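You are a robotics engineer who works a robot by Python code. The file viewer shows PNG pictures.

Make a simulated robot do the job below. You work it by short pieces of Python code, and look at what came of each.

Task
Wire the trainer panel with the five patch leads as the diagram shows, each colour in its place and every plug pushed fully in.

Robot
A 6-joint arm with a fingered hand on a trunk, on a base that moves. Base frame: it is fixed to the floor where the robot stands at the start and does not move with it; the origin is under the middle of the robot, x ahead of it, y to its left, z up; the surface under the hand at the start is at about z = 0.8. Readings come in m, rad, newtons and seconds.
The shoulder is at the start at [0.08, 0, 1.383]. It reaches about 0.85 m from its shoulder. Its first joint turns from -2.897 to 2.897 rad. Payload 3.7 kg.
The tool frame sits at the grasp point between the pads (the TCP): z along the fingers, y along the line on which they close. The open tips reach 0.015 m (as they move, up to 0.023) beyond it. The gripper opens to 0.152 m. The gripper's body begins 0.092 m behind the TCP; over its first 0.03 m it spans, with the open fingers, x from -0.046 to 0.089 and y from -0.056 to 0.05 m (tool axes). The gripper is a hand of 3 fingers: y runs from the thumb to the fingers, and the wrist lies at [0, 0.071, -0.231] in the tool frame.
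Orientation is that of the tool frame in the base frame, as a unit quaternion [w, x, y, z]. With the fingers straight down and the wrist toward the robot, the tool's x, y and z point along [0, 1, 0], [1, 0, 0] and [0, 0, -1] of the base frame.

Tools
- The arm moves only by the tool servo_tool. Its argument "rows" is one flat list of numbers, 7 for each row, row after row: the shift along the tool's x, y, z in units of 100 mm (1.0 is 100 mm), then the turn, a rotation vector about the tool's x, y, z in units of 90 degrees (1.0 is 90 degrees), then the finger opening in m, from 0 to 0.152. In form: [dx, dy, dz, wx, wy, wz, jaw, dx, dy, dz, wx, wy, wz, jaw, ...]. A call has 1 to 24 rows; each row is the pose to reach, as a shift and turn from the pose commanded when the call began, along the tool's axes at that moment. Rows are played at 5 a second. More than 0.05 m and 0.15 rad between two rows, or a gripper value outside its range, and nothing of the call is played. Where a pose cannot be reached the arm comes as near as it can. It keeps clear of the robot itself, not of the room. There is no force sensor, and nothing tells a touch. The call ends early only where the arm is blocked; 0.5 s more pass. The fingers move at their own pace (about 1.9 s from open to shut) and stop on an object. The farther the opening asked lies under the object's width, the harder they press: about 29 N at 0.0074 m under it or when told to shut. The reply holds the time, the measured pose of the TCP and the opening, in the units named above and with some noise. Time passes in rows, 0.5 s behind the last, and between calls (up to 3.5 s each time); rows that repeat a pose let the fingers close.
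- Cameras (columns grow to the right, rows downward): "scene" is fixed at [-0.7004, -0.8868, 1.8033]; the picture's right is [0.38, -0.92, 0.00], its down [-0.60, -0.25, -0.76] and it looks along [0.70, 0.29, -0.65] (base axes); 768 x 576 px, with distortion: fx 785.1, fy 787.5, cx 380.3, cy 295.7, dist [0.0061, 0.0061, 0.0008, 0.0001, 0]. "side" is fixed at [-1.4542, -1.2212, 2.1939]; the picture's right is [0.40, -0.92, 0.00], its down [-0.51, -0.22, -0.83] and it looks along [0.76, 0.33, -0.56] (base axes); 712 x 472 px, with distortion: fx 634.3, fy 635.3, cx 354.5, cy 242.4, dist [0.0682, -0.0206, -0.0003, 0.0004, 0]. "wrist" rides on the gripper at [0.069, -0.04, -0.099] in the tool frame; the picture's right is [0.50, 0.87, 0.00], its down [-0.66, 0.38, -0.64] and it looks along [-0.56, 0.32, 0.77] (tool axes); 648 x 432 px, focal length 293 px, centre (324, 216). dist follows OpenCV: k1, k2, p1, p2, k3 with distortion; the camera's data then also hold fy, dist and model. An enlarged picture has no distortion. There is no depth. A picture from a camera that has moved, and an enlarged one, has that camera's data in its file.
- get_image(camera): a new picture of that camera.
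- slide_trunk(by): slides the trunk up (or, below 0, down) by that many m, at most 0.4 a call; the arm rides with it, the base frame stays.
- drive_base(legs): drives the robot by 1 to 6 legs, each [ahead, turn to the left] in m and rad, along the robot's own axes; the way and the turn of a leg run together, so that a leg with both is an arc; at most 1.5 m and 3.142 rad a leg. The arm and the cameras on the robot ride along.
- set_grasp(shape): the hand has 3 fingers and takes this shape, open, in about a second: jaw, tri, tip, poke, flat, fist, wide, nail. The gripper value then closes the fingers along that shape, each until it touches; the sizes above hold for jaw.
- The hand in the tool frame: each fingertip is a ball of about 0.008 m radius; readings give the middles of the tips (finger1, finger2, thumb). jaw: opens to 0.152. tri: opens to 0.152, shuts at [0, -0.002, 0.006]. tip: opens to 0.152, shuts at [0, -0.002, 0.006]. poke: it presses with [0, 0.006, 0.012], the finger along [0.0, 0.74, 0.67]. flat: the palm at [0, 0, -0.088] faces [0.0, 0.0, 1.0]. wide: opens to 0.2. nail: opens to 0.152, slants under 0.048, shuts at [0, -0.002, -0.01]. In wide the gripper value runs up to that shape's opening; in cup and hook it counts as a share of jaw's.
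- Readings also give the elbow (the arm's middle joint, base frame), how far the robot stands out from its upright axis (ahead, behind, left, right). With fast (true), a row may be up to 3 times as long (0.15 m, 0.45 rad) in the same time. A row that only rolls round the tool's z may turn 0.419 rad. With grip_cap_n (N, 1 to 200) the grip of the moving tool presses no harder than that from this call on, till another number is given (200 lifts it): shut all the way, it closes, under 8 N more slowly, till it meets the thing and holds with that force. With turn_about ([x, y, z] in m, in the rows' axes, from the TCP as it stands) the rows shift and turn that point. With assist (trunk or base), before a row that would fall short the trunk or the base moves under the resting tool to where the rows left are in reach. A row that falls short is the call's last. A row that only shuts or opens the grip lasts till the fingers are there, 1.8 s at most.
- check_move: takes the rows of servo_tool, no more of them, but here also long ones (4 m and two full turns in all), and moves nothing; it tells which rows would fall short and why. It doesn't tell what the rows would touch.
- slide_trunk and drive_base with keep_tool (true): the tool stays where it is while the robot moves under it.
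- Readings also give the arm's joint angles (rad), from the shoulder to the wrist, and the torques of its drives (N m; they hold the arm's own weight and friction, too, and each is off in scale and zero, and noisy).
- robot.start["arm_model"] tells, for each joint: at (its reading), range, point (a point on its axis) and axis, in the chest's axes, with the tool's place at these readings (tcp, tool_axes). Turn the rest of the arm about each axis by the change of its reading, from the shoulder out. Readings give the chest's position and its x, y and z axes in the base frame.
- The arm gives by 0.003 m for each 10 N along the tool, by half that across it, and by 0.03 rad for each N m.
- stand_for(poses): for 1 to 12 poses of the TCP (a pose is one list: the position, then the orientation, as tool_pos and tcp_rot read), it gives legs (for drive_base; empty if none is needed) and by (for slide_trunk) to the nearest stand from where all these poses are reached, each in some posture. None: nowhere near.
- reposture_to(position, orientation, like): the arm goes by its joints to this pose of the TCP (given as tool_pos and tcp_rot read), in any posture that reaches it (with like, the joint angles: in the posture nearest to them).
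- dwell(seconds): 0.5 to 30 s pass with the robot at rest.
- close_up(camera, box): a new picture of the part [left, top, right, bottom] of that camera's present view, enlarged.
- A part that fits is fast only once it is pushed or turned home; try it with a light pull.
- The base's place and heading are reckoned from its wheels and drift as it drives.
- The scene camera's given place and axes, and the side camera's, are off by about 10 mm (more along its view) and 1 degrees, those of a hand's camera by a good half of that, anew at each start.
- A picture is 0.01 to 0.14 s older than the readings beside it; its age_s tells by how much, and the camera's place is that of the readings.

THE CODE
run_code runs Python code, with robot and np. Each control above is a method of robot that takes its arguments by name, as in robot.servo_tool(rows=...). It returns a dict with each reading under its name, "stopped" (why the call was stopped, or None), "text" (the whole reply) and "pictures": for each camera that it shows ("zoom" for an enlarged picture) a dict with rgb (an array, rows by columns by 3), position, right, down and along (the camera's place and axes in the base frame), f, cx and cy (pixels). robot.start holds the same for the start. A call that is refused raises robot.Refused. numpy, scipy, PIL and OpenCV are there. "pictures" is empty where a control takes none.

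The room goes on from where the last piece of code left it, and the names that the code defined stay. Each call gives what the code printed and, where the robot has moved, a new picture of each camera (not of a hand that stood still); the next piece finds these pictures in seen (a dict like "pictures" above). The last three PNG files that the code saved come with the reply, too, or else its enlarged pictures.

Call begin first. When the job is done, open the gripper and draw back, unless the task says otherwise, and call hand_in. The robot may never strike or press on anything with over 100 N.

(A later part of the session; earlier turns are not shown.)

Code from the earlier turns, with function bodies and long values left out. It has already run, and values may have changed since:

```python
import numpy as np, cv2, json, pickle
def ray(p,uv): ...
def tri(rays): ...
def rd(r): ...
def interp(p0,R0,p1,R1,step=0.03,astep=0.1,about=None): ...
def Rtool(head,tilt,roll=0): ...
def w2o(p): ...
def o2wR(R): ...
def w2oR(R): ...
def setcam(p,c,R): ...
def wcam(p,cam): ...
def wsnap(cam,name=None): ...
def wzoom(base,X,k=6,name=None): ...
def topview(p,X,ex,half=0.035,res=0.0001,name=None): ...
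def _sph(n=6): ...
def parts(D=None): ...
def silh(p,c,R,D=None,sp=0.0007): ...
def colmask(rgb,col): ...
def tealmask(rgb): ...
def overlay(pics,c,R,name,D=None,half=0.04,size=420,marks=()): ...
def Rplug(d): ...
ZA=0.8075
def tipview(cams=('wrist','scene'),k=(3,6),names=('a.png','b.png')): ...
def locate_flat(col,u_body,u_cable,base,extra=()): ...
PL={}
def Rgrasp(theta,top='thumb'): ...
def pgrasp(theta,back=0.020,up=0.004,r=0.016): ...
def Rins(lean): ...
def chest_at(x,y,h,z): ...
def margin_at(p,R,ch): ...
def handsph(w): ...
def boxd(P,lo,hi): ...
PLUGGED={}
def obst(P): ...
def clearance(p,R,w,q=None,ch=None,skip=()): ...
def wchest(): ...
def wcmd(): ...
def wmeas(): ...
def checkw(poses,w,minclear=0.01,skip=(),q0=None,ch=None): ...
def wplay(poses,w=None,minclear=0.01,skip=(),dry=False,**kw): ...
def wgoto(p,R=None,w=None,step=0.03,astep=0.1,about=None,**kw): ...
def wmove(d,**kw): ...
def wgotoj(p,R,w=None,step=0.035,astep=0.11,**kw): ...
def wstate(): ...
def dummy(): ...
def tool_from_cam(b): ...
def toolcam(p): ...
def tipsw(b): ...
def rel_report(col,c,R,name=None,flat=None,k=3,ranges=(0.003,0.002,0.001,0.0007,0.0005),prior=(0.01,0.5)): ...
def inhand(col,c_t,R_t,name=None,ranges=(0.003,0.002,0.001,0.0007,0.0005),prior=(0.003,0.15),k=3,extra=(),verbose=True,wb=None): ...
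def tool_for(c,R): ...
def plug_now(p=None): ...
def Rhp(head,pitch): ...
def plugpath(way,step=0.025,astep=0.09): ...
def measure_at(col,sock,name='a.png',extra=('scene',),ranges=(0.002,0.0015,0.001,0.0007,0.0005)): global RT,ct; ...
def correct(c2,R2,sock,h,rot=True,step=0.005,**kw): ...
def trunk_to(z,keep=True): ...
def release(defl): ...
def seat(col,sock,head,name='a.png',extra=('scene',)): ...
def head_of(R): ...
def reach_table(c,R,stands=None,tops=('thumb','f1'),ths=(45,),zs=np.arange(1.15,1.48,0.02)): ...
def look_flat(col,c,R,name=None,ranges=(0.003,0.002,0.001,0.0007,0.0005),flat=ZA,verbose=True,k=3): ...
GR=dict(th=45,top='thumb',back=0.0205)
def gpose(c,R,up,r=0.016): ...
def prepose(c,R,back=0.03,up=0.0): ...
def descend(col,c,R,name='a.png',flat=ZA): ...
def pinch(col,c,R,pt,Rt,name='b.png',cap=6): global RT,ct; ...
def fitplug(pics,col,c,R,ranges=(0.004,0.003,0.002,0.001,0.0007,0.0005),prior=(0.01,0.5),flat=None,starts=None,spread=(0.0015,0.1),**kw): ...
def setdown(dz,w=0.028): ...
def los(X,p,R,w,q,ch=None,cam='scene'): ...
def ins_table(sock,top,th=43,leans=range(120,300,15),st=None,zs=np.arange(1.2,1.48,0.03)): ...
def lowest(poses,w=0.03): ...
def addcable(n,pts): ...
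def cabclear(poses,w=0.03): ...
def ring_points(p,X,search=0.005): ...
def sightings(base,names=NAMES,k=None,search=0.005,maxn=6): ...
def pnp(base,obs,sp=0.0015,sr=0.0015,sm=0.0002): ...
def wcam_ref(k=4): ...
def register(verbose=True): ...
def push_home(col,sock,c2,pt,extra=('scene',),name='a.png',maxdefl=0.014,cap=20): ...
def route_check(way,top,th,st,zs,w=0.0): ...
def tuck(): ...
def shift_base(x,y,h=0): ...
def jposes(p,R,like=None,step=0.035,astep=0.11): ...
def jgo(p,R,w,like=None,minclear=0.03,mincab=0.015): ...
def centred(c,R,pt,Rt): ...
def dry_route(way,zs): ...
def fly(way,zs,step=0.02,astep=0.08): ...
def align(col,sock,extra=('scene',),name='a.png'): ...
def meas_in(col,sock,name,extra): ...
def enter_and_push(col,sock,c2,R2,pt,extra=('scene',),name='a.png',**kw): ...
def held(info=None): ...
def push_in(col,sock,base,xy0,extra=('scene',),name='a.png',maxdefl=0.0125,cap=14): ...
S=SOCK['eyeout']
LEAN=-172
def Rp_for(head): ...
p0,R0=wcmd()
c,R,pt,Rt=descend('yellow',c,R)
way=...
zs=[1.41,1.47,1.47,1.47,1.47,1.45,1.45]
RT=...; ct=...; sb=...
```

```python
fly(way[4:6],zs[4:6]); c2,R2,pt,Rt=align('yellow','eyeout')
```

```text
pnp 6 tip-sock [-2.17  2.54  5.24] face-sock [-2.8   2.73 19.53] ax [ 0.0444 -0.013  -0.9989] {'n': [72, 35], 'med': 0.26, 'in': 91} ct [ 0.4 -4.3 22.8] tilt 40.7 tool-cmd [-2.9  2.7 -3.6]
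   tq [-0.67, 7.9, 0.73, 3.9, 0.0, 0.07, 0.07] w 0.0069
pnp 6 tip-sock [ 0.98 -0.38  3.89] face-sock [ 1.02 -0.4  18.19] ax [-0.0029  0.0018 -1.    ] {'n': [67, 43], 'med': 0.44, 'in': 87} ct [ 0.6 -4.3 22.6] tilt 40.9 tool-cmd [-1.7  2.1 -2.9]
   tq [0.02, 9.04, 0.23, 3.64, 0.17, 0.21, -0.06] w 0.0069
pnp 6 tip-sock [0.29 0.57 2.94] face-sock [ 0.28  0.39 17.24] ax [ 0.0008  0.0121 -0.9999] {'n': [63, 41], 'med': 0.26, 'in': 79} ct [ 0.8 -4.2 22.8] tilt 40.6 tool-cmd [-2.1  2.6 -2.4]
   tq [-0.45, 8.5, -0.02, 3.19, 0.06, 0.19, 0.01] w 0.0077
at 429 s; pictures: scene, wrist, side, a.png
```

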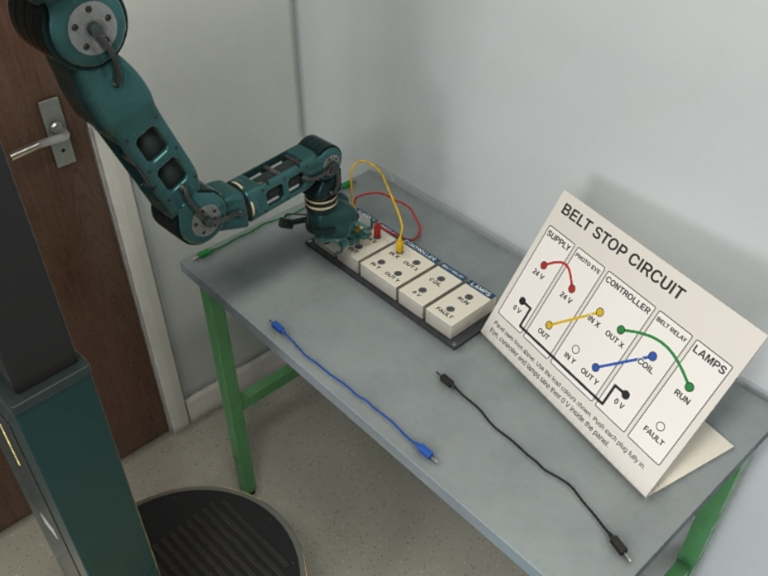

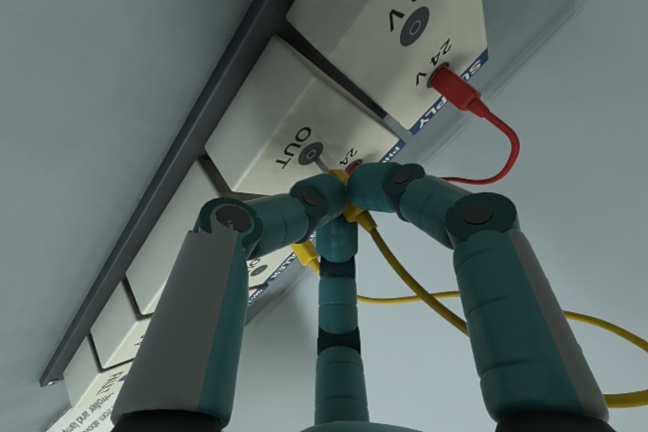

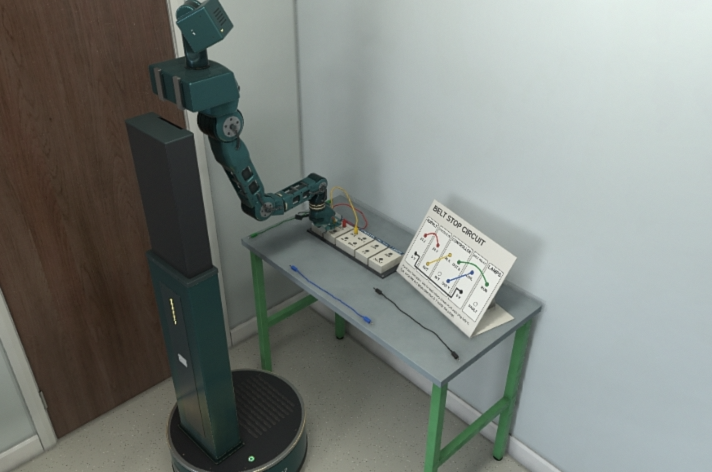

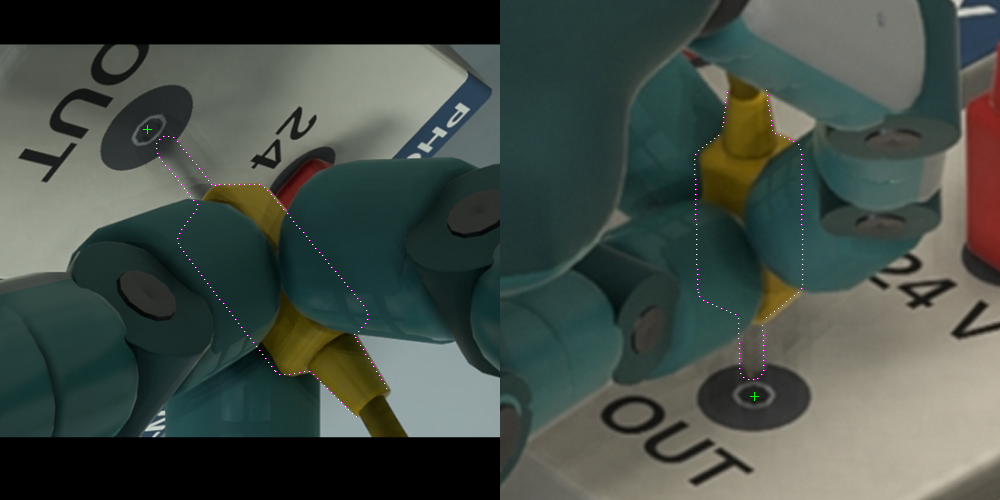

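```python
ok,c2,R2,pt,defl=enter_and_push('yellow','eyeout',c2,R2,pt)
if ok:
    release(defl+0.001); PLUGGED['eyeout']='yellow'; seat('yellow','eyeout',LEAN,'b.png')
```

```text
pnp 4 tip-sock [ 0.36  0.01 -2.44] face-sock [ 0.18 -0.08 11.86] ax [ 0.0126  0.0061 -0.9999] {'n': [55, 26], 'med': 0.18, 'in': 71} ct [ 0.6 -4.  22.9] tilt 40.0 tool-cmd [-2.2  2.6 -2.4]
   tq [-0.22, 8.23, 0.15, 3.25, -0.02, 0.06, 0.08] w 0.0076
pnp 4 tip-sock [ 0.01  0.01 -4.08] face-sock [-0.08 -0.1  10.22] ax [ 0.0059  0.0077 -1.    ] {'n': [52, 22], 'med': 0.15, 'in': 68} ct [ 0.6 -4.  22.6] tilt 40.5 tool-cmd [-2.3  2.6 -1.3]
   tq [-0.26, 7.29, 0.8, 2.94, 0.02, -0.05, -0.03] w 0.0073
pnp 4 tip-sock [-0.01 -0.03 -6.81] face-sock [0.02 0.05 7.49] ax [-0.0021 -0.005  -1.    ] {'n': [48, 24], 'med': 0.17, 'in': 64} ct [ 0.4 -4.2 22.6] tilt 41.1 tool-cmd [-2.2  2.9 -0.9]
   tq [-0.44, 8.35, 0.38, 2.29, 0.11, -0.01, -0.02] w 0.0073
pnp 4 tip-sock [ 0.02  0.01 -7.98] face-sock [-0.03 -0.07  6.32] ax [ 0.0035  0.0054 -1.    ] {'n': [43, 20], 'med': 0.18, 'in': 59} ct [ 0.6 -3.9 22.3] tilt 40.8 tool-cmd [-2.2  2.9  0.5]
   tq [-0.14, 6.71, 0.42, 1.6, 0.03, -0.25, -0.02] w 0.0076
pnp 4 tip-sock [-0.06  0.06 -8.66] face-sock [ 0.11 -0.13  5.64] ax [-0.0122  0.0133 -0.9998] {'n': [41, 20], 'med': 0.2, 'in': 55} ct [ 0.9 -3.9 21.5] tilt 41.6 tool-cmd [-1.5  2.6  2.3]
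   tq [0.38, 6.67, -0.27, 1.54, -0.13, -0.11, 0.05] w 0.0066
pnp 4 tip-sock [ 0.01  0.09 -9.65] face-sock [-0.01 -0.15  4.65] ax [ 0.001   0.0173 -0.9999] {'n': [42, 20], 'med': 0.23, 'in': 56} ct [ 0.9 -3.6 21.4] tilt 41.1 tool-cmd [-1.4  2.4  3.9]
   tq [-0.04, 5.01, -0.12, 0.22, -0.18, -0.33, 0.02] w 0.0068
pnp 5 tip-sock [  0.15   0.11 -13.74] face-sock [-0.05 -0.06  0.56] ax [ 0.0143  0.012  -0.9998] {'n': [39, 18], 'med': 0.24, 'in': 53} ct [ 0.7 -3.5 21.8] tilt 40.3 tool-cmd [-1.6  2.5  2.1]
   tq [-0.11, 6.02, 0.25, 0.78, -0.12, -0.32, -0.05] w 0.0068
pnp 5 tip-sock [  0.07  -0.   -13.99] face-sock [-0.02 -0.01  0.31] ax [ 0.0066  0.0007 -1.    ] {'n': [40, 20], 'med': 0.28, 'in': 53} ct [ 0.6 -3.6 21.3] tilt 41.1 tool-cmd [-1.2  2.7  4.5]
   tq [-0.19, 4.34, 0.92, 0.15, -0.21, -0.69, 0.04] w 0.0072
pnp 6 tip-sock [  0.1    0.02 -13.89] face-sock [-0.04  0.02  0.41] ax [ 0.0094  0.0006 -1.    ] {'n': [43, 14], 'med': 0.29, 'in': 45} ct [ 0.6 -0.7 19.4] tilt 40.8 tool-cmd [-1.9  2.6  3.2]
   tq [-0.38, 5.74, 0.56, 0.56, -0.14, -0.21, 0.04] w 0.0082
limit 0.005588312948990315
at 442 s; pictures: scene, wrist, side, a.png
```

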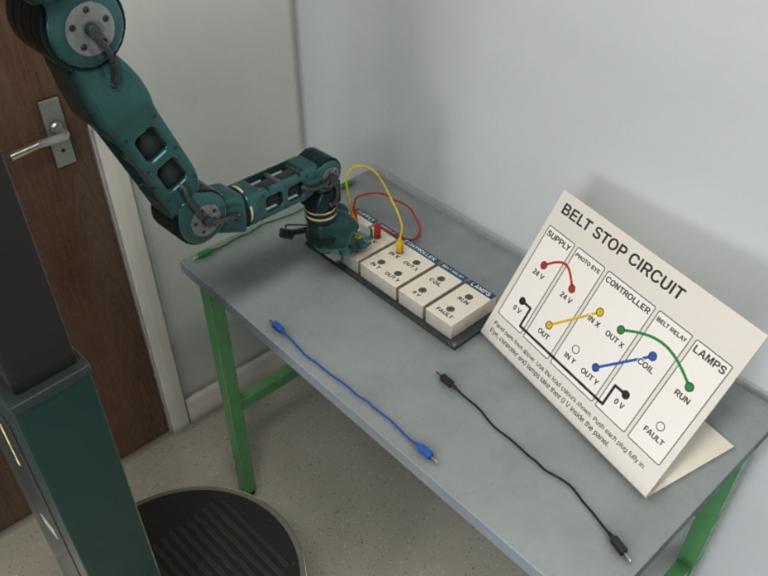

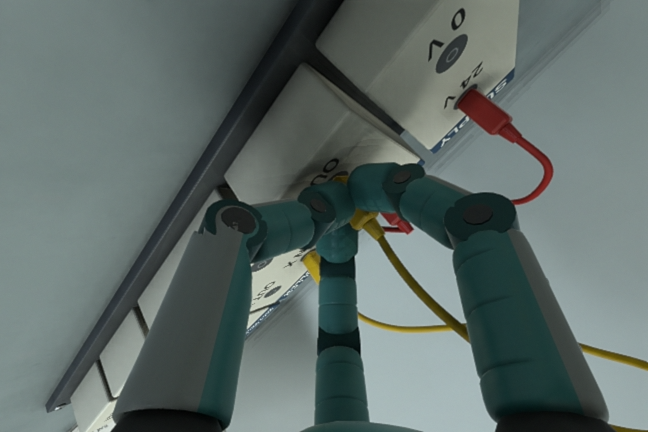

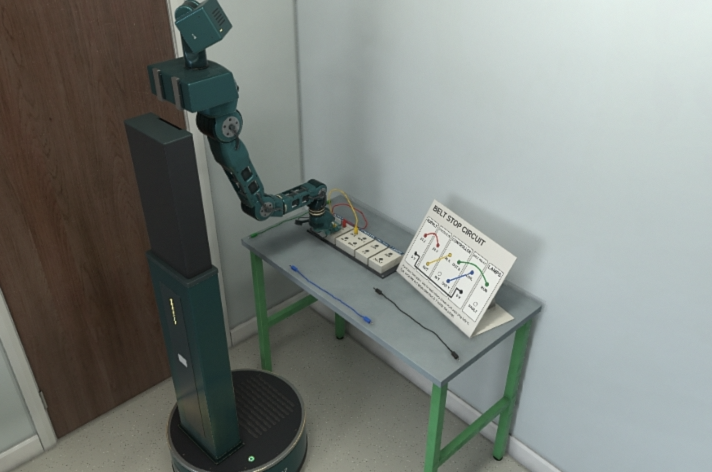

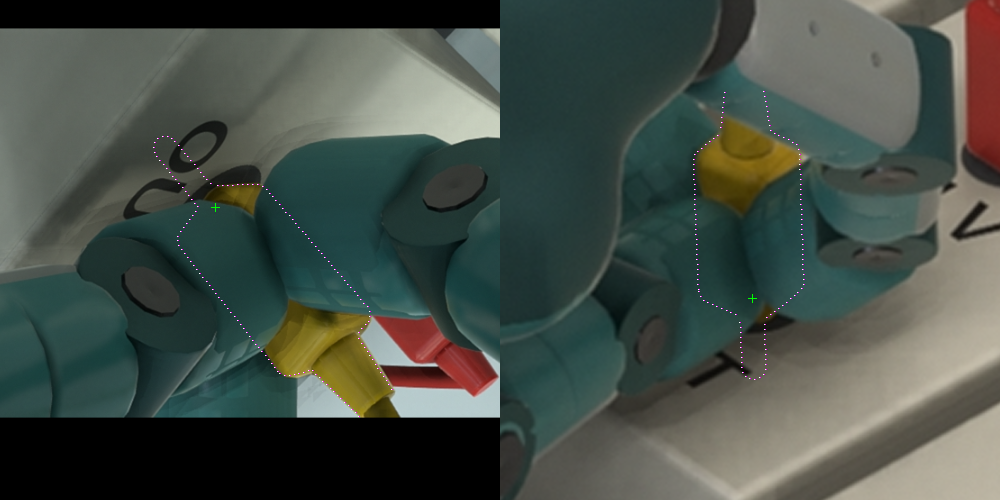

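```python
release(0.007); PLUGGED['eyeout']='yellow'; seat('yellow','eyeout',LEAN,'b.png')
wmove([-0.05,-0.02,0.04],step=0.015); wgoto([-0.12,-0.25,0.96],Rtool(0,50))
sb=wsnap('scene'); z=wzoom(sb,[0.05,-0.08,0.9],3,'a.png')
```

```text
seat eyeout [-0.08  0.06  0.34] [-0.0021 -0.0015 -1.    ] {'n': [102, 66], 'med': 0.23, 'in': 139} pnp 6
at 449 s; pictures: scene, wrist, side, b.png, a.png
```

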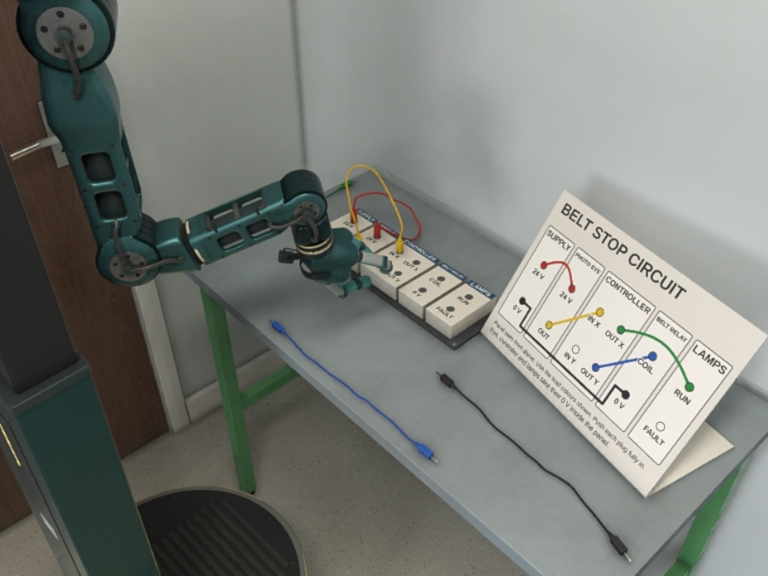

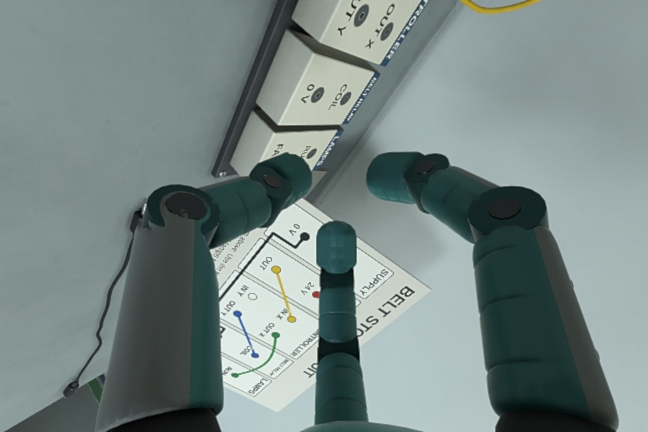

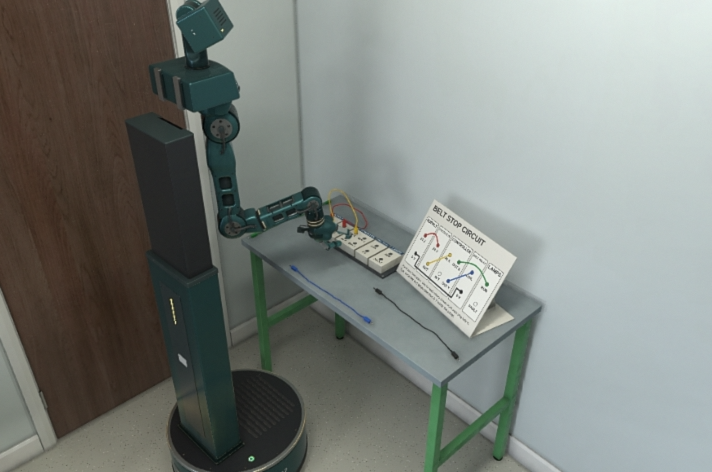

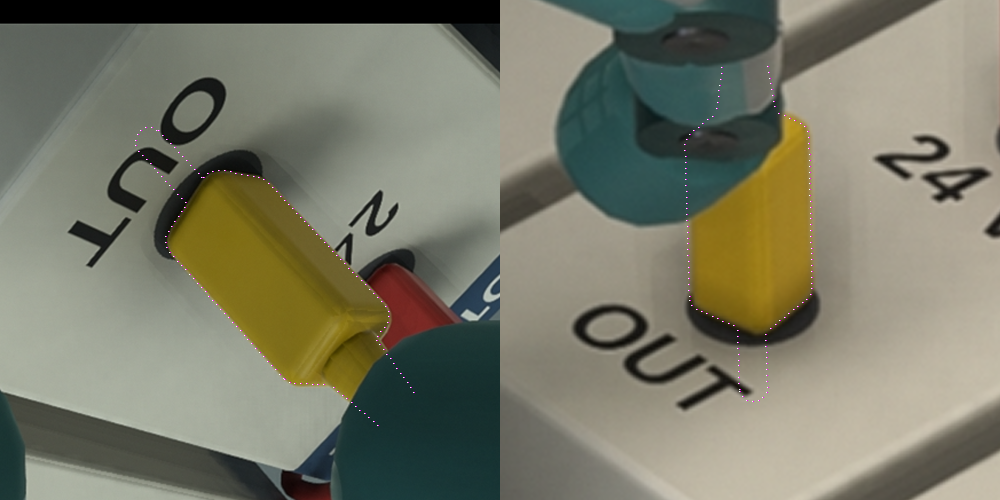

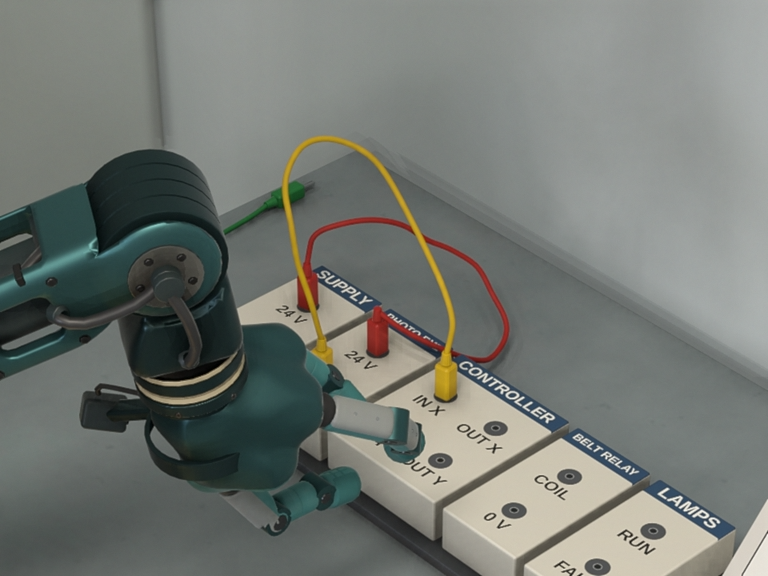

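```python
addcable('yel',[(0.05,-0.141,0.88),(0.05,-0.13,0.92),(0.05,-0.07,0.99),(0.04,-0.04,1.0),(0.015,-0.04,0.96),(0,-0.073,0.88)])
sb=wsnap('scene'); c,R,info,pics=locate_flat('green',(346,185),(335,190),sb); print(c,head_of(R),info)
c=np.array([0.1821,0.1638,ZA]); R=Rhp(0.3,0); PL['green2']=(c,R)
GR.update(top='thumb',th=45,dyaw=0,back=0.0205); p,Rg=prepose(c,R,0.03,0.005)
jgo([-0.12,-0.05,1.0],Rhp(-40,20)@Rgrasp(45),0.03,like=[-0.6,0.6,0,1.4,-1,-1.3,-2.0])
P=interp(*wcmd(),np.array([-0.05,0.14,0.98]),Rhp(-5,12)@Rgrasp(45)); print(cabclear(P)); print(wplay(P))
trunk_to(1.27); P=interp(*wcmd(),p+[-0.06,0.0,0.08],Rg); print(cabclear(P)); print(wplay(P)); trunk_to(1.18)
P=interp(*wcmd(),p,Rg,0.015); print(cabclear(P)); print(wplay(P,minclear=0.005))
c,R,pt,Rt=look_flat('green',c,R,'a.png',ranges=(0.005,0.004,0.003,0.002,0.001,0.0007,0.0005))
```

```text
[0.1821 0.164  0.8075] 1.1046874624620409 {'n': [107], 'med': 0.32, 'in': 88}
cable (0.097, 'f2tip', 'yel') lowest 0.921
{'ok': True, 'margin': 0.27, 'slack': 0.212, 'jump': 0.07, 'clear': (0.0998, 'f2tip', 'plug_eyeout'), 'q': array([-0.5856, -0.0038,  0.    ,  1.9819, -1.0788, -1.5433, -2.0375])}
(0.097, 'thtip', 'yel')
{'ok': True, 'margin': 0.52, 'slack': 0.125, 'jump': 0.09, 'clear': (0.1346, 'f1tip', 'panel'), 'q': array([-0.7936,  0.1951,  0.    ,  1.5571, -1.1001, -1.0373, -1.9815])}
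(0.111, 'cam', 'yel')
{'ok': True, 'margin': 0.5, 'slack': 0.108, 'jump': 0.13, 'clear': (0.1024, 'f1tip', 'table'), 'q': array([-0.6336,  0.4731,  0.    ,  1.4574, -1.0555, -0.8025, -2.1843])}
(0.084, 'cam', 'red')
{'ok': True, 'margin': 0.56, 'slack': 0.068, 'jump': 0.08, 'clear': (0.0224, 'f1tip', 'table'), 'q': array([-0.5539,  0.6303,  0.    ,  1.1998, -1.0872, -0.6877, -2.1081])}
plug [0.1818 0.1641 0.8076] head 0.2 up [-0.001 -0.001  1.   ] {'n': [126], 'med': 0.17, 'in': 119} tips [[-44.5, -17.4, 21.2], [-46.0, 23.3, 20.8], [-20.6, 4.2, 47.0]]
at 465 s; pictures: scene, wrist, side, a.png
```

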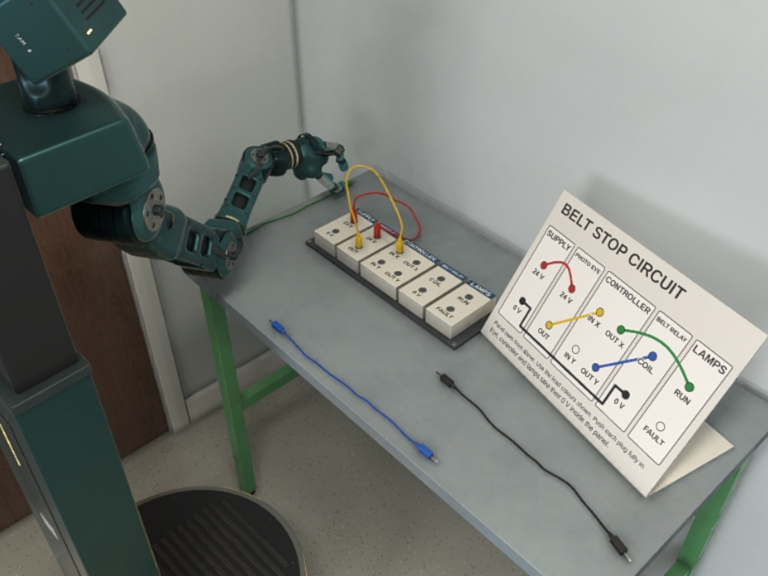

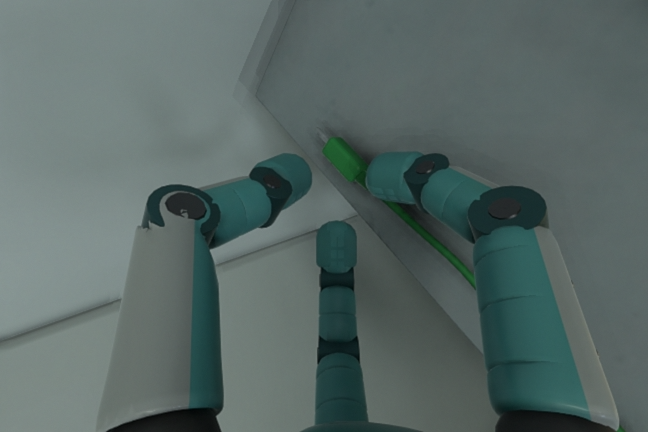

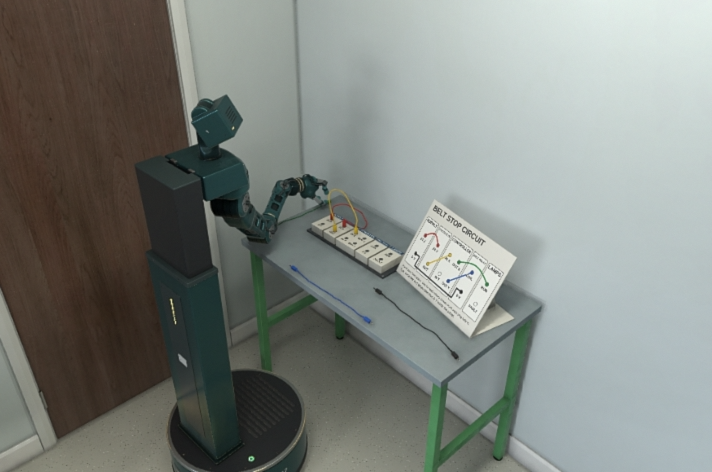

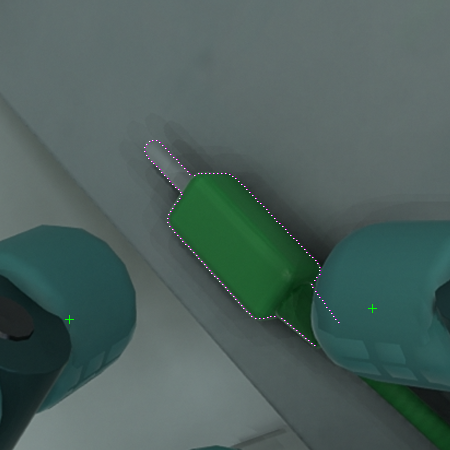

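```python
c,R,pt,Rt=descend('green',c,R)
if centred(c,R,pt,Rt): pinch('green',c,R,pt,Rt,cap=7); wstate()
way=[([0.18,0.145,0.88],Rhp(-3,3)),([0.13,0.12,1.0],Rhp(-8,0)),([0.03,0.11,1.12],Rhp(-12,-5)),([-0.06,0.06,1.22],Rhp(-15,-10)),([-0.11,-0.15,1.255],Rhp(-30,-10)),([-0.13,-0.35,1.255],Rhp(-50,-5)),([-0.13,-0.35,1.19],Rhp(-50,0))]; zs=[1.18,1.28,1.40,1.47,1.47,1.47,1.47]
dry_route(way,zs)
```

```text
plug [0.1818 0.1641 0.8077] head 0.2 up [-0.    -0.001  1.   ] {'n': [125], 'med': 0.19, 'in': 117} tips [[-44.5, -17.4, 21.1], [-46.0, 23.3, 20.8], [-20.6, 4.2, 46.9]]
plug [0.1812 0.1638 0.8077] head 0.3 up [-0.    -0.001  1.   ] {'n': [130], 'med': 0.33, 'in': 120} tips [[-21.2, -18.7, 12.7], [-20.7, 17.5, 11.1], [0.9, -0.1, 34.2]]
plug [0.182  0.164  0.8079] head 0.1 up [-0.001 -0.001  1.   ] {'n': [141], 'med': 0.37, 'in': 133} tips [[-22.9, -18.7, 4.4], [-22.5, 17.5, 2.8], [-0.7, -0.1, 25.8]]
plug [0.1816 0.1622 0.8074] head 0.3 up [-0.    -0.002  1.   ] {'n': [89], 'med': 0.35, 'in': 87} tips [[-21.0, -13.5, 1.3], [-20.6, 16.0, 2.2], [-1.6, 1.6, 20.3]]
in hand c [ 1.2 -4.7 21.2] ax [ 0.0112 -0.6586  0.7524] tilt from z 41.2 tip [  1.3 -14.1  32. ] {'n': [55], 'med': 0.2, 'in': 54} w 0.0085
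  tips in plug frame mm [[-20.2, -10.6, 2.8], [-20.0, 12.2, 1.6], [-11.9, 1.5, 11.0]]
t 472.2 p [0.1612 0.1625 0.8333] w 0.0085 tips [[0.0116, 0.0069, 0.0043], [-0.0112, 0.0069, 0.005], [-0.0001, -0.0051, 0.005]] q [-0.534, 0.691, 0.0, 1.031, -1.201, -0.628, -1.965] chest z 1.1814
[0.18 0.14 0.88] 1.18 m 0.76 sl 0.05 j 0.09 (0.0308, 'f1mid', 'table') [-0.5  0.7  0.   1.2 -1.  -0.7 -2.2] (0.088, 'cam', 'red')
[0.13 0.12 1.  ] 1.28 m 0.7 sl 0.03 j 0.14 (0.0762, 'thmid', 'wall') [-0.6  0.6  0.   1.5 -1.1 -0.9 -2.3] (0.097, 'f1pip', 'red')
[0.03 0.11 1.12] 1.4 m 0.75 sl 0.064 j 0.11 (0.1288, 'thmid', 'wall') [-0.8  0.3  0.   1.8 -1.3 -1.1 -2.2] (0.117, 'f1pip', 'yel')
[-0.06  0.06  1.22] 1.47 m 0.4 sl 0.141 j 0.08 (0.2332, 'thmid', 'wall') [-0.9  0.1  0.   2.2 -1.4 -1.2 -2.3] (0.178, 'f1dip', 'yel')
[-0.11 -0.15  1.25] 1.47 m -0.08 sl 0.257 j 0.05 (0.27, 'wrist', 'door') [-0.5 -0.1  0.   2.6 -1.3 -1.2 -2.6] (0.256, 'f1tip', 'yel')
[-0.13 -0.35  1.25] 1.47 m -0.13 sl 0.376 j 0.08 (0.3051, 'forearm', 'table') [ 0.3  0.   0.   2.6 -0.7 -1.1 -2.9] (0.301, 'f2tip', 'yel')
[-0.13 -0.35  1.19] 1.47 m -0.07 sl 0.344 j 0.04 (0.3051, 'forearm', 'table') [ 0.3 -0.1  0.   2.5 -0.7 -1.  -2.7] (0.338, 'f2pip', 'yel')
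at 472 s; pictures: scene, wrist, side, a.png, b.png
```

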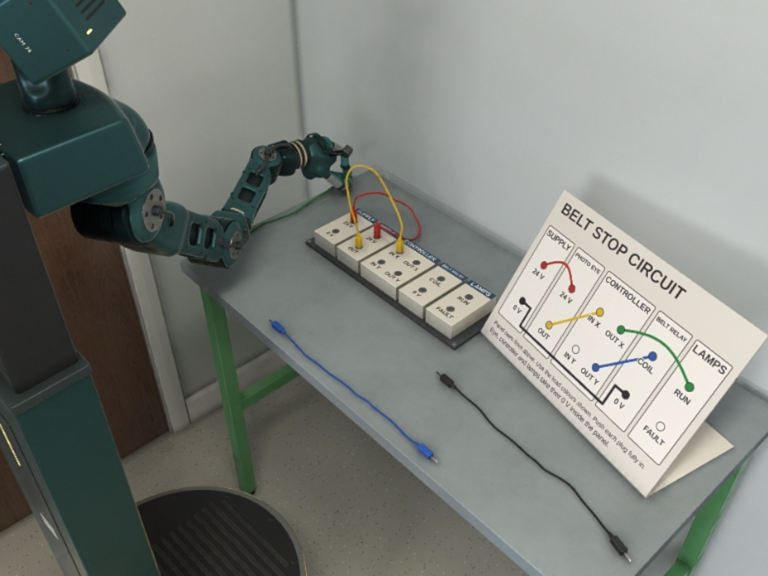

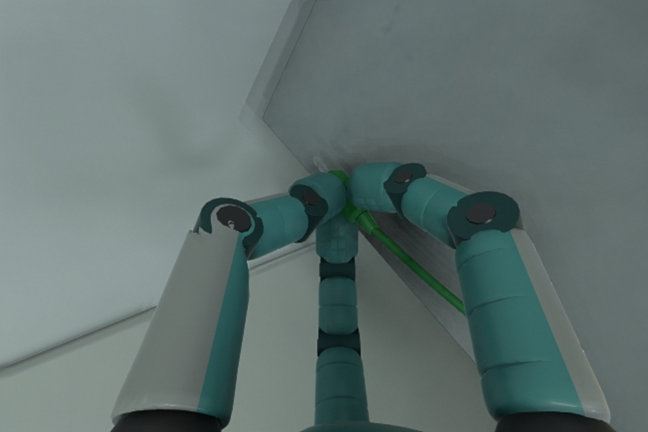

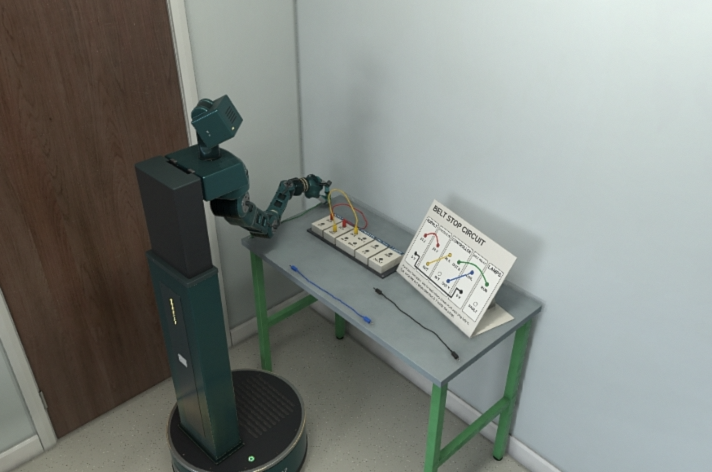

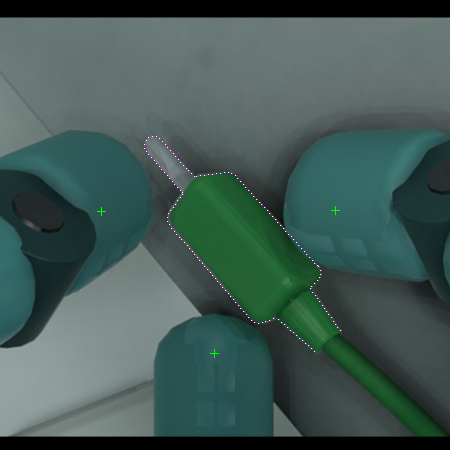

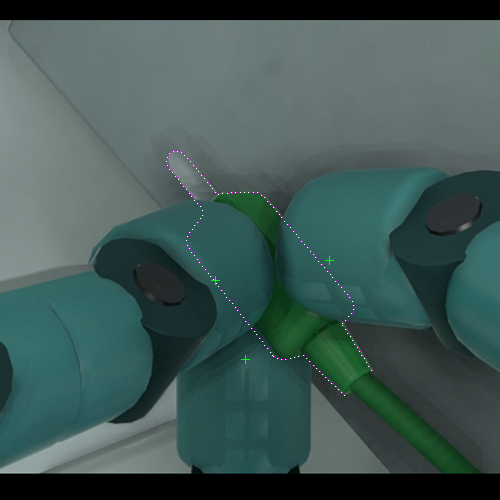

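```python
way=[([0.18,0.145,0.88],Rhp(-3,3)),([0.13,0.12,1.0],Rhp(-8,0)),([0.03,0.11,1.12],Rhp(-12,-5)),([-0.06,0.06,1.22],Rhp(-22,-10)),([-0.07,-0.15,1.255],Rhp(-52,-10)),([-0.125,-0.36,1.255],Rhp(-75,-5)),([-0.125,-0.36,1.19],Rhp(-75,0))]; zs=[1.18,1.28,1.40,1.47,1.47,1.47,1.47]
if dry_route(way,zs):
    fly(way[:4],zs[:4],step=0.015); rd(robot.dwell(seconds=1)); ct,RT=inhand('green',ct,RT,'a.png',prior=(0.0015,0.12))
else: dummy()
```

```text
[0.18 0.14 0.88] 1.18 m 0.76 sl 0.05 j 0.09 (0.0308, 'f1mid', 'table') [-0.5  0.7  0.   1.2 -1.  -0.7 -2.2] (0.088, 'cam', 'red')
[0.13 0.12 1.  ] 1.28 m 0.7 sl 0.03 j 0.14 (0.0762, 'thmid', 'wall') [-0.6  0.6  0.   1.5 -1.1 -0.9 -2.3] (0.097, 'f1pip', 'red')
[0.03 0.11 1.12] 1.4 m 0.75 sl 0.064 j 0.11 (0.1288, 'thmid', 'wall') [-0.8  0.3  0.   1.8 -1.3 -1.1 -2.2] (0.117, 'f1pip', 'yel')
[-0.06  0.06  1.22] 1.47 m 0.5 sl 0.141 j 0.06 (0.2332, 'thmid', 'wall') [-0.9  0.2  0.   2.1 -1.6 -1.3 -2.3] (0.178, 'f1dip', 'yel')
[-0.07 -0.15  1.25] 1.47 m 0.34 sl 0.231 j 0.04 (0.2407, 'wrist', 'door') [-0.5  0.2  0.   2.2 -1.6 -1.4 -2.5] (0.25, 'f2tip', 'yel')
[-0.12 -0.36  1.25] 1.47 m 0.23 sl 0.27 j 0.06 (0.2944, 'forearm', 'table') [ 0.1  0.2  0.   2.3 -1.4 -1.4 -2.6] (0.273, 'f2dip', 'yel')
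[-0.12 -0.36  1.19] 1.47 m 0.25 sl 0.27 j 0.04 (0.2831, 'f2mid', 'card') [ 0.1  0.1  0.   2.2 -1.3 -1.4 -2.4] (0.326, 'f2pip', 'yel')
in hand c [ 0.9 -4.1 22.5] ax [ 0.021  -0.6474  0.7619] tilt from z 40.4 tip [  1.2 -13.3  33.4] {'n': [58], 'med': 0.17, 'in': 58} w 0.0082
  tips in plug frame mm [[-20.8, -11.0, 3.8], [-20.7, 11.8, 2.6], [-13.1, 1.0, 13.2]]
at 490 s; pictures: scene, wrist, side, a.png
```

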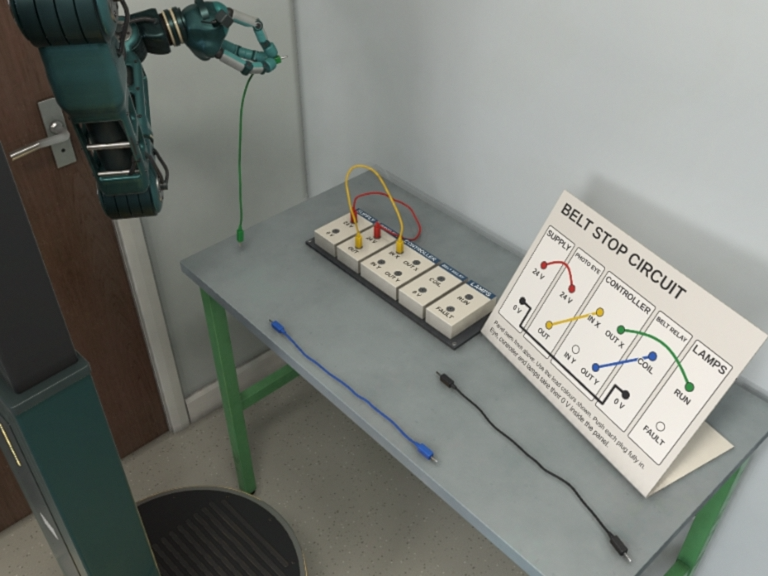

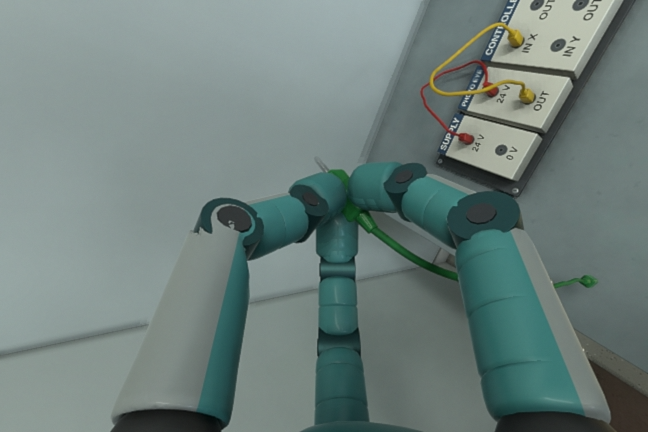

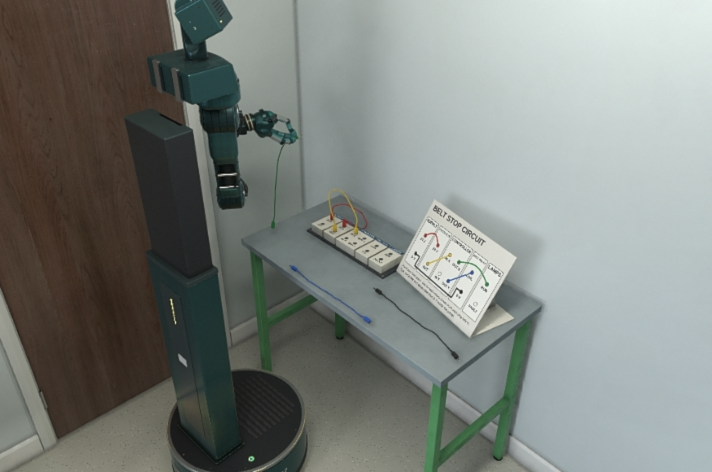

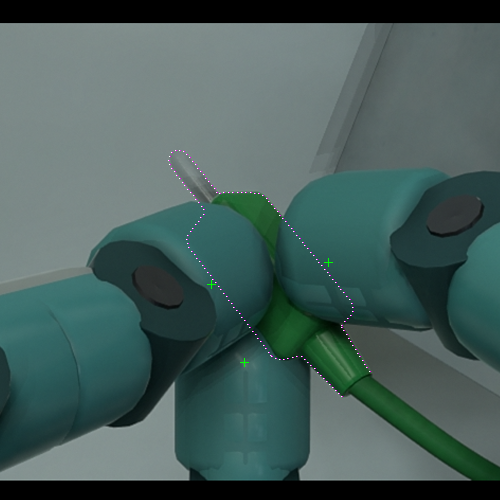

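```python
wb=wsnap('wrist'); sb=wsnap('scene'); X,e=tri([ray(sb,(240,236)),ray(wb,(589,281))]); pc,Rc=plug_now(); print(X,e,Rhp(head_of(Rc),0).T@(X-pc))
offs=Rhp(head_of(Rc),0).T@(X-pc); H=-75
tgt=np.array([-0.155,-0.34,0])-Rhp(H,0)@offs; print(tgt)
way=[([-0.07,-0.15,1.245],Rhp(-52,-10)),([tgt[0],tgt[1],1.24],Rhp(H,-10))]
if dry_route(way,[1.47]*2):
    fly(way,[1.47]*2,step=0.012); rd(robot.dwell(seconds=3))
dummy()
```

```text
[-0.1627  0.1106  0.8518] [0.0004770888464090298, 0.00047708884640904693] [-0.1151  0.007  -0.367 ]
[-0.132 -0.453  0.367]
[-0.07 -0.15  1.25] 1.47 m 0.36 sl 0.229 j 0.04 (0.2407, 'wrist', 'door') [-0.6  0.2  0.   2.2 -1.6 -1.4 -2.4] (0.247, 'f2tip', 'yel')
[-0.13 -0.45  1.24] 1.47 m 0.23 sl 0.266 j 0.06 (0.2881, 'f2mid', 'card') [ 0.4  0.1  0.   2.2 -1.2 -1.1 -2.5] (0.265, 'f2dip', 'yel')
at 508 s; pictures: scene, wrist, side, z.png
```

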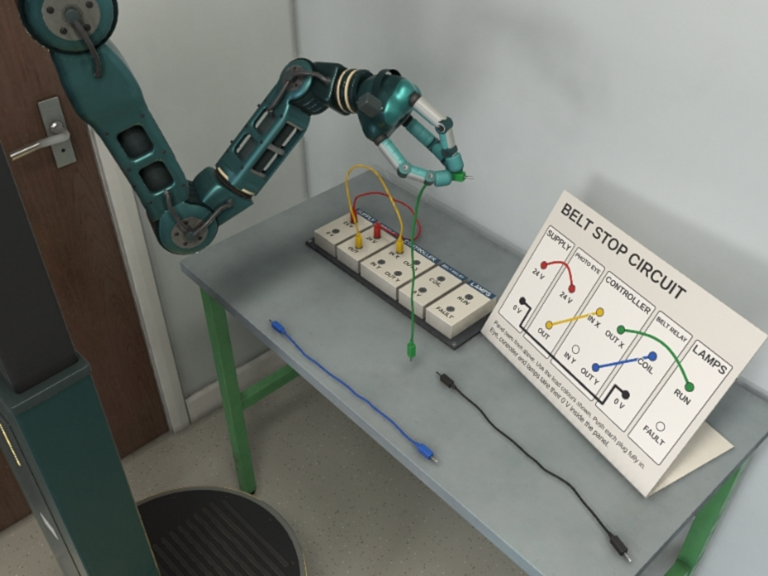

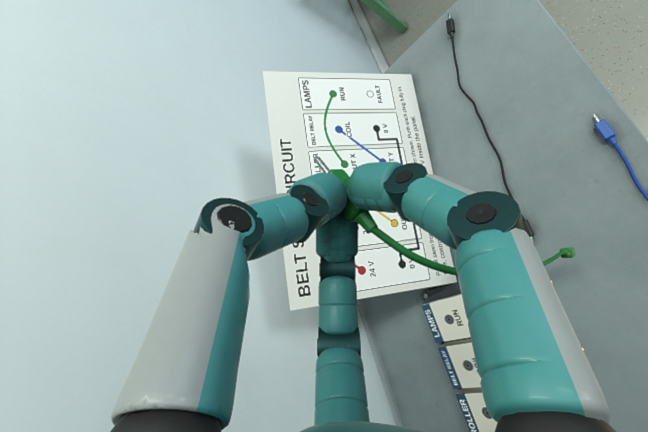

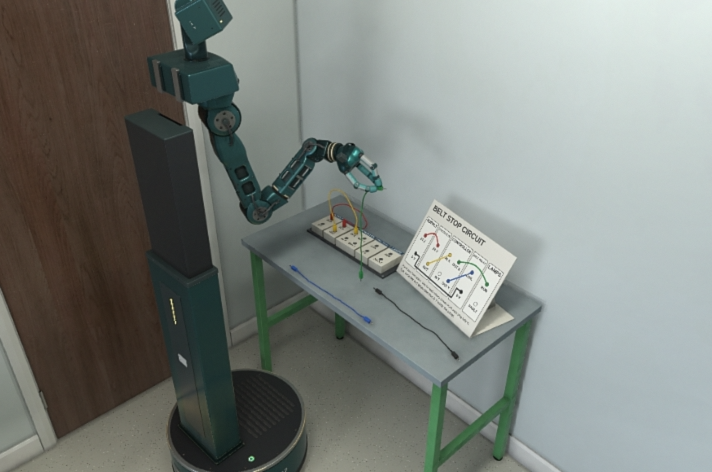

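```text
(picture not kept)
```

```python
import inspect
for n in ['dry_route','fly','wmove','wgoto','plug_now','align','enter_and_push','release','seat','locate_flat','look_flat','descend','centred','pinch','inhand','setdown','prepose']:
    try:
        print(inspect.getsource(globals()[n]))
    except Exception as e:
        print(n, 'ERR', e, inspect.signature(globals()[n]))
print(plug_now())
from PIL import Image
s=wsnap('scene'); print(s.keys())
Image.fromarray(s['rgb']).save('a.png')
```

```text
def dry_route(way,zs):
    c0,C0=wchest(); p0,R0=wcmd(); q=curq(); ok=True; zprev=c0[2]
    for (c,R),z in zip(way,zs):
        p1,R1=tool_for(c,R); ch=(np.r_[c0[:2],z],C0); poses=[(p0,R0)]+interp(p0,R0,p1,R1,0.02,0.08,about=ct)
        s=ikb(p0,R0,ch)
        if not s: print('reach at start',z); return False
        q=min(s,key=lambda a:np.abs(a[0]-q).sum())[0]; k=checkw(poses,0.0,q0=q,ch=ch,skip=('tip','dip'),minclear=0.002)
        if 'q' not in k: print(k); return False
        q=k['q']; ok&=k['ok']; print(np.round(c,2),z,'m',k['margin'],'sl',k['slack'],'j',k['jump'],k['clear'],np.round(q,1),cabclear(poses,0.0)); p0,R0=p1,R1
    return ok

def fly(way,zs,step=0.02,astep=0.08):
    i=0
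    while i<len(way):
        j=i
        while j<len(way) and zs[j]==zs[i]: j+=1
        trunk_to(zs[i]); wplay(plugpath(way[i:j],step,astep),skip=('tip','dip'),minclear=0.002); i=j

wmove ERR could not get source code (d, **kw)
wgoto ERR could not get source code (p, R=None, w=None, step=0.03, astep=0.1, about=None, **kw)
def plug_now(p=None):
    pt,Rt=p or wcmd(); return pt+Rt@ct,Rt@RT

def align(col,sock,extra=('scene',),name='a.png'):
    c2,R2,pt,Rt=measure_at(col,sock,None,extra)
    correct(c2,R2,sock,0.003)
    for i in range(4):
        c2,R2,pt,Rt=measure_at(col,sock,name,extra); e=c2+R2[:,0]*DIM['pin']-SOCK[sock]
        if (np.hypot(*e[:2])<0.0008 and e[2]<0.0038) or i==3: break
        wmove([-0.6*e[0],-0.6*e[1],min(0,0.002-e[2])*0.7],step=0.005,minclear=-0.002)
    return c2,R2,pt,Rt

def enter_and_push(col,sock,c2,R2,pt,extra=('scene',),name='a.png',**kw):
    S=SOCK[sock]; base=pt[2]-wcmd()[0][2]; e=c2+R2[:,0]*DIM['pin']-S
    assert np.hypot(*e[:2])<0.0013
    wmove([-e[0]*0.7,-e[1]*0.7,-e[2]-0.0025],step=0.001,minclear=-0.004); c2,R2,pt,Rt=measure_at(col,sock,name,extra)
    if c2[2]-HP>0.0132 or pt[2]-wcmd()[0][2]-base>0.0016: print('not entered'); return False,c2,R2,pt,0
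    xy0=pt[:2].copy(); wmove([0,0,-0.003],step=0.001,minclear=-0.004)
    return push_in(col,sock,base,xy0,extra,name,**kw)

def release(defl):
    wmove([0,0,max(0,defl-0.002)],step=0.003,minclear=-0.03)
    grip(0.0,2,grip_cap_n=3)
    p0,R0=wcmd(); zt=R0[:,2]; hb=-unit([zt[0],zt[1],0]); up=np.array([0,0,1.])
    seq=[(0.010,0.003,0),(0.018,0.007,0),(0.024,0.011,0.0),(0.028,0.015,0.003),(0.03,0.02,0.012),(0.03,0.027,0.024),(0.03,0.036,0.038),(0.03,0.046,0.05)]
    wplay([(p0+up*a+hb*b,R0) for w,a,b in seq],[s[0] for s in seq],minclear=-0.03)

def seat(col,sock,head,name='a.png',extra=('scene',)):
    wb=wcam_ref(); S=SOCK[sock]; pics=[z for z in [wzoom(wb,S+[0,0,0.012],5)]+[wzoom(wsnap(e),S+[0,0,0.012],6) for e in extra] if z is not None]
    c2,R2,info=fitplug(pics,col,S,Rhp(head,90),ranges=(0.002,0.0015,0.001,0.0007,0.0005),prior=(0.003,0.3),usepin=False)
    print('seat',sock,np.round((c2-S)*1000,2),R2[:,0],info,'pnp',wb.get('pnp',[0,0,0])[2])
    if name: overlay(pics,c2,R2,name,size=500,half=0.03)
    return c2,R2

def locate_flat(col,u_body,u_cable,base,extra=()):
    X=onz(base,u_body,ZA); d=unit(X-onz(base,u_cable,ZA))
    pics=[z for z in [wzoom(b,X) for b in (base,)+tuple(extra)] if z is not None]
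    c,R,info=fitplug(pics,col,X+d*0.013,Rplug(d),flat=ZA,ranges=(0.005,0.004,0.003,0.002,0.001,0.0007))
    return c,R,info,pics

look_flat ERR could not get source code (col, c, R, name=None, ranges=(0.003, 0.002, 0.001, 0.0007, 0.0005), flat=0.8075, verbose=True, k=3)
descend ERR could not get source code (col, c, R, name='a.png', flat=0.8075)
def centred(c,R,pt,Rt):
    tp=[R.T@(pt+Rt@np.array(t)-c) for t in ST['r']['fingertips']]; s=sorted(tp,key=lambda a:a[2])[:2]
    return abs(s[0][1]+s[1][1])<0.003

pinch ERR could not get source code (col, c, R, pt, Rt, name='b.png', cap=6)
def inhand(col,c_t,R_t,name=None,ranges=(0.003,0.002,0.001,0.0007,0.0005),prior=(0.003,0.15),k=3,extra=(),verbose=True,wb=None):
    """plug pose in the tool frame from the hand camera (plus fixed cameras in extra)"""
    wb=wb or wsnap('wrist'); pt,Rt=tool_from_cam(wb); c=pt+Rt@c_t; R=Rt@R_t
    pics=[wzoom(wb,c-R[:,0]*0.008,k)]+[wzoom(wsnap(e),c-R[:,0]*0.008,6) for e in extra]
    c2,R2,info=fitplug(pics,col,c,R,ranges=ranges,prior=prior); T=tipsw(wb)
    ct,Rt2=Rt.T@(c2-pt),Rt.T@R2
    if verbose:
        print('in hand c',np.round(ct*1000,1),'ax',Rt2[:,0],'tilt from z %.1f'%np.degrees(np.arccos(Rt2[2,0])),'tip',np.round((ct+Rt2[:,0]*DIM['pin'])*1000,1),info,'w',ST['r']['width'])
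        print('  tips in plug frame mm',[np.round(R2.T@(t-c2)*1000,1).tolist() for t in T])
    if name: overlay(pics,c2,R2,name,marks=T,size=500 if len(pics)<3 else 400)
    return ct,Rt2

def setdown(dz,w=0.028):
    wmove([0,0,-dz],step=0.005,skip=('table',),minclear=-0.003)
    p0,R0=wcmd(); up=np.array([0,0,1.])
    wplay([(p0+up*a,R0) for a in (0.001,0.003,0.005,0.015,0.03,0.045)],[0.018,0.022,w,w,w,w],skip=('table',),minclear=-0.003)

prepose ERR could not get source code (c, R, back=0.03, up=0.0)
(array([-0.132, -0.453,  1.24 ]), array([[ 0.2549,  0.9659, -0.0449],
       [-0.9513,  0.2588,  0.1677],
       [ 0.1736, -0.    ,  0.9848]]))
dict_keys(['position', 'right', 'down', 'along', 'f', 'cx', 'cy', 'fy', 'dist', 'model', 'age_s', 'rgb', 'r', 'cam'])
at 510 s; pictures: a.png
```

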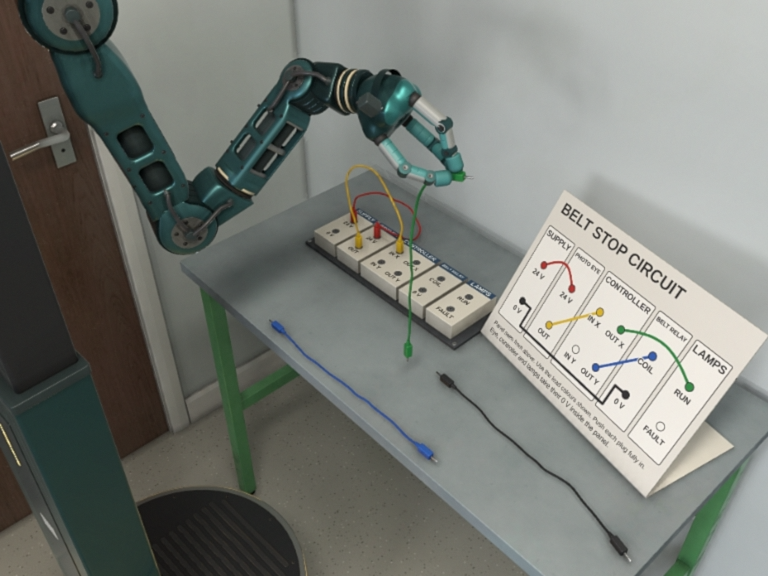

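```python
way=[(np.array([-0.132,-0.453,1.195]),Rhp(-75,-10)),(np.array([-0.132,-0.41,1.165]),Rhp(-75,-10)),(np.array([-0.132,-0.36,1.12]),Rhp(-75,-5))]
zs=[1.47]*3
if dry_route(way,zs): fly(way,zs,step=0.012)
```

```text
[-0.13 -0.45  1.2 ] 1.47 m 0.33 sl 0.248 j 0.07 (0.2678, 'f2mid', 'card') [ 0.4  0.1  0.   2.1 -1.3 -1.  -2.3] (0.337, 'wrist', 'yel')
[-0.13 -0.41  1.16] 1.47 m 0.43 sl 0.237 j 0.05 (0.2639, 'f2mid', 'card') [ 0.2  0.   0.   2.1 -1.5 -1.1 -2.1] (0.301, 'wrist', 'yel')
[-0.13 -0.36  1.12] 1.47 m 0.48 sl 0.223 j 0.04 (0.2611, 'f2mid', 'card') [ 0.1 -0.   0.   2.  -1.5 -1.3 -2. ] (0.272, 'wrist', 'yel')
at 513 s; pictures: scene, wrist, side
```

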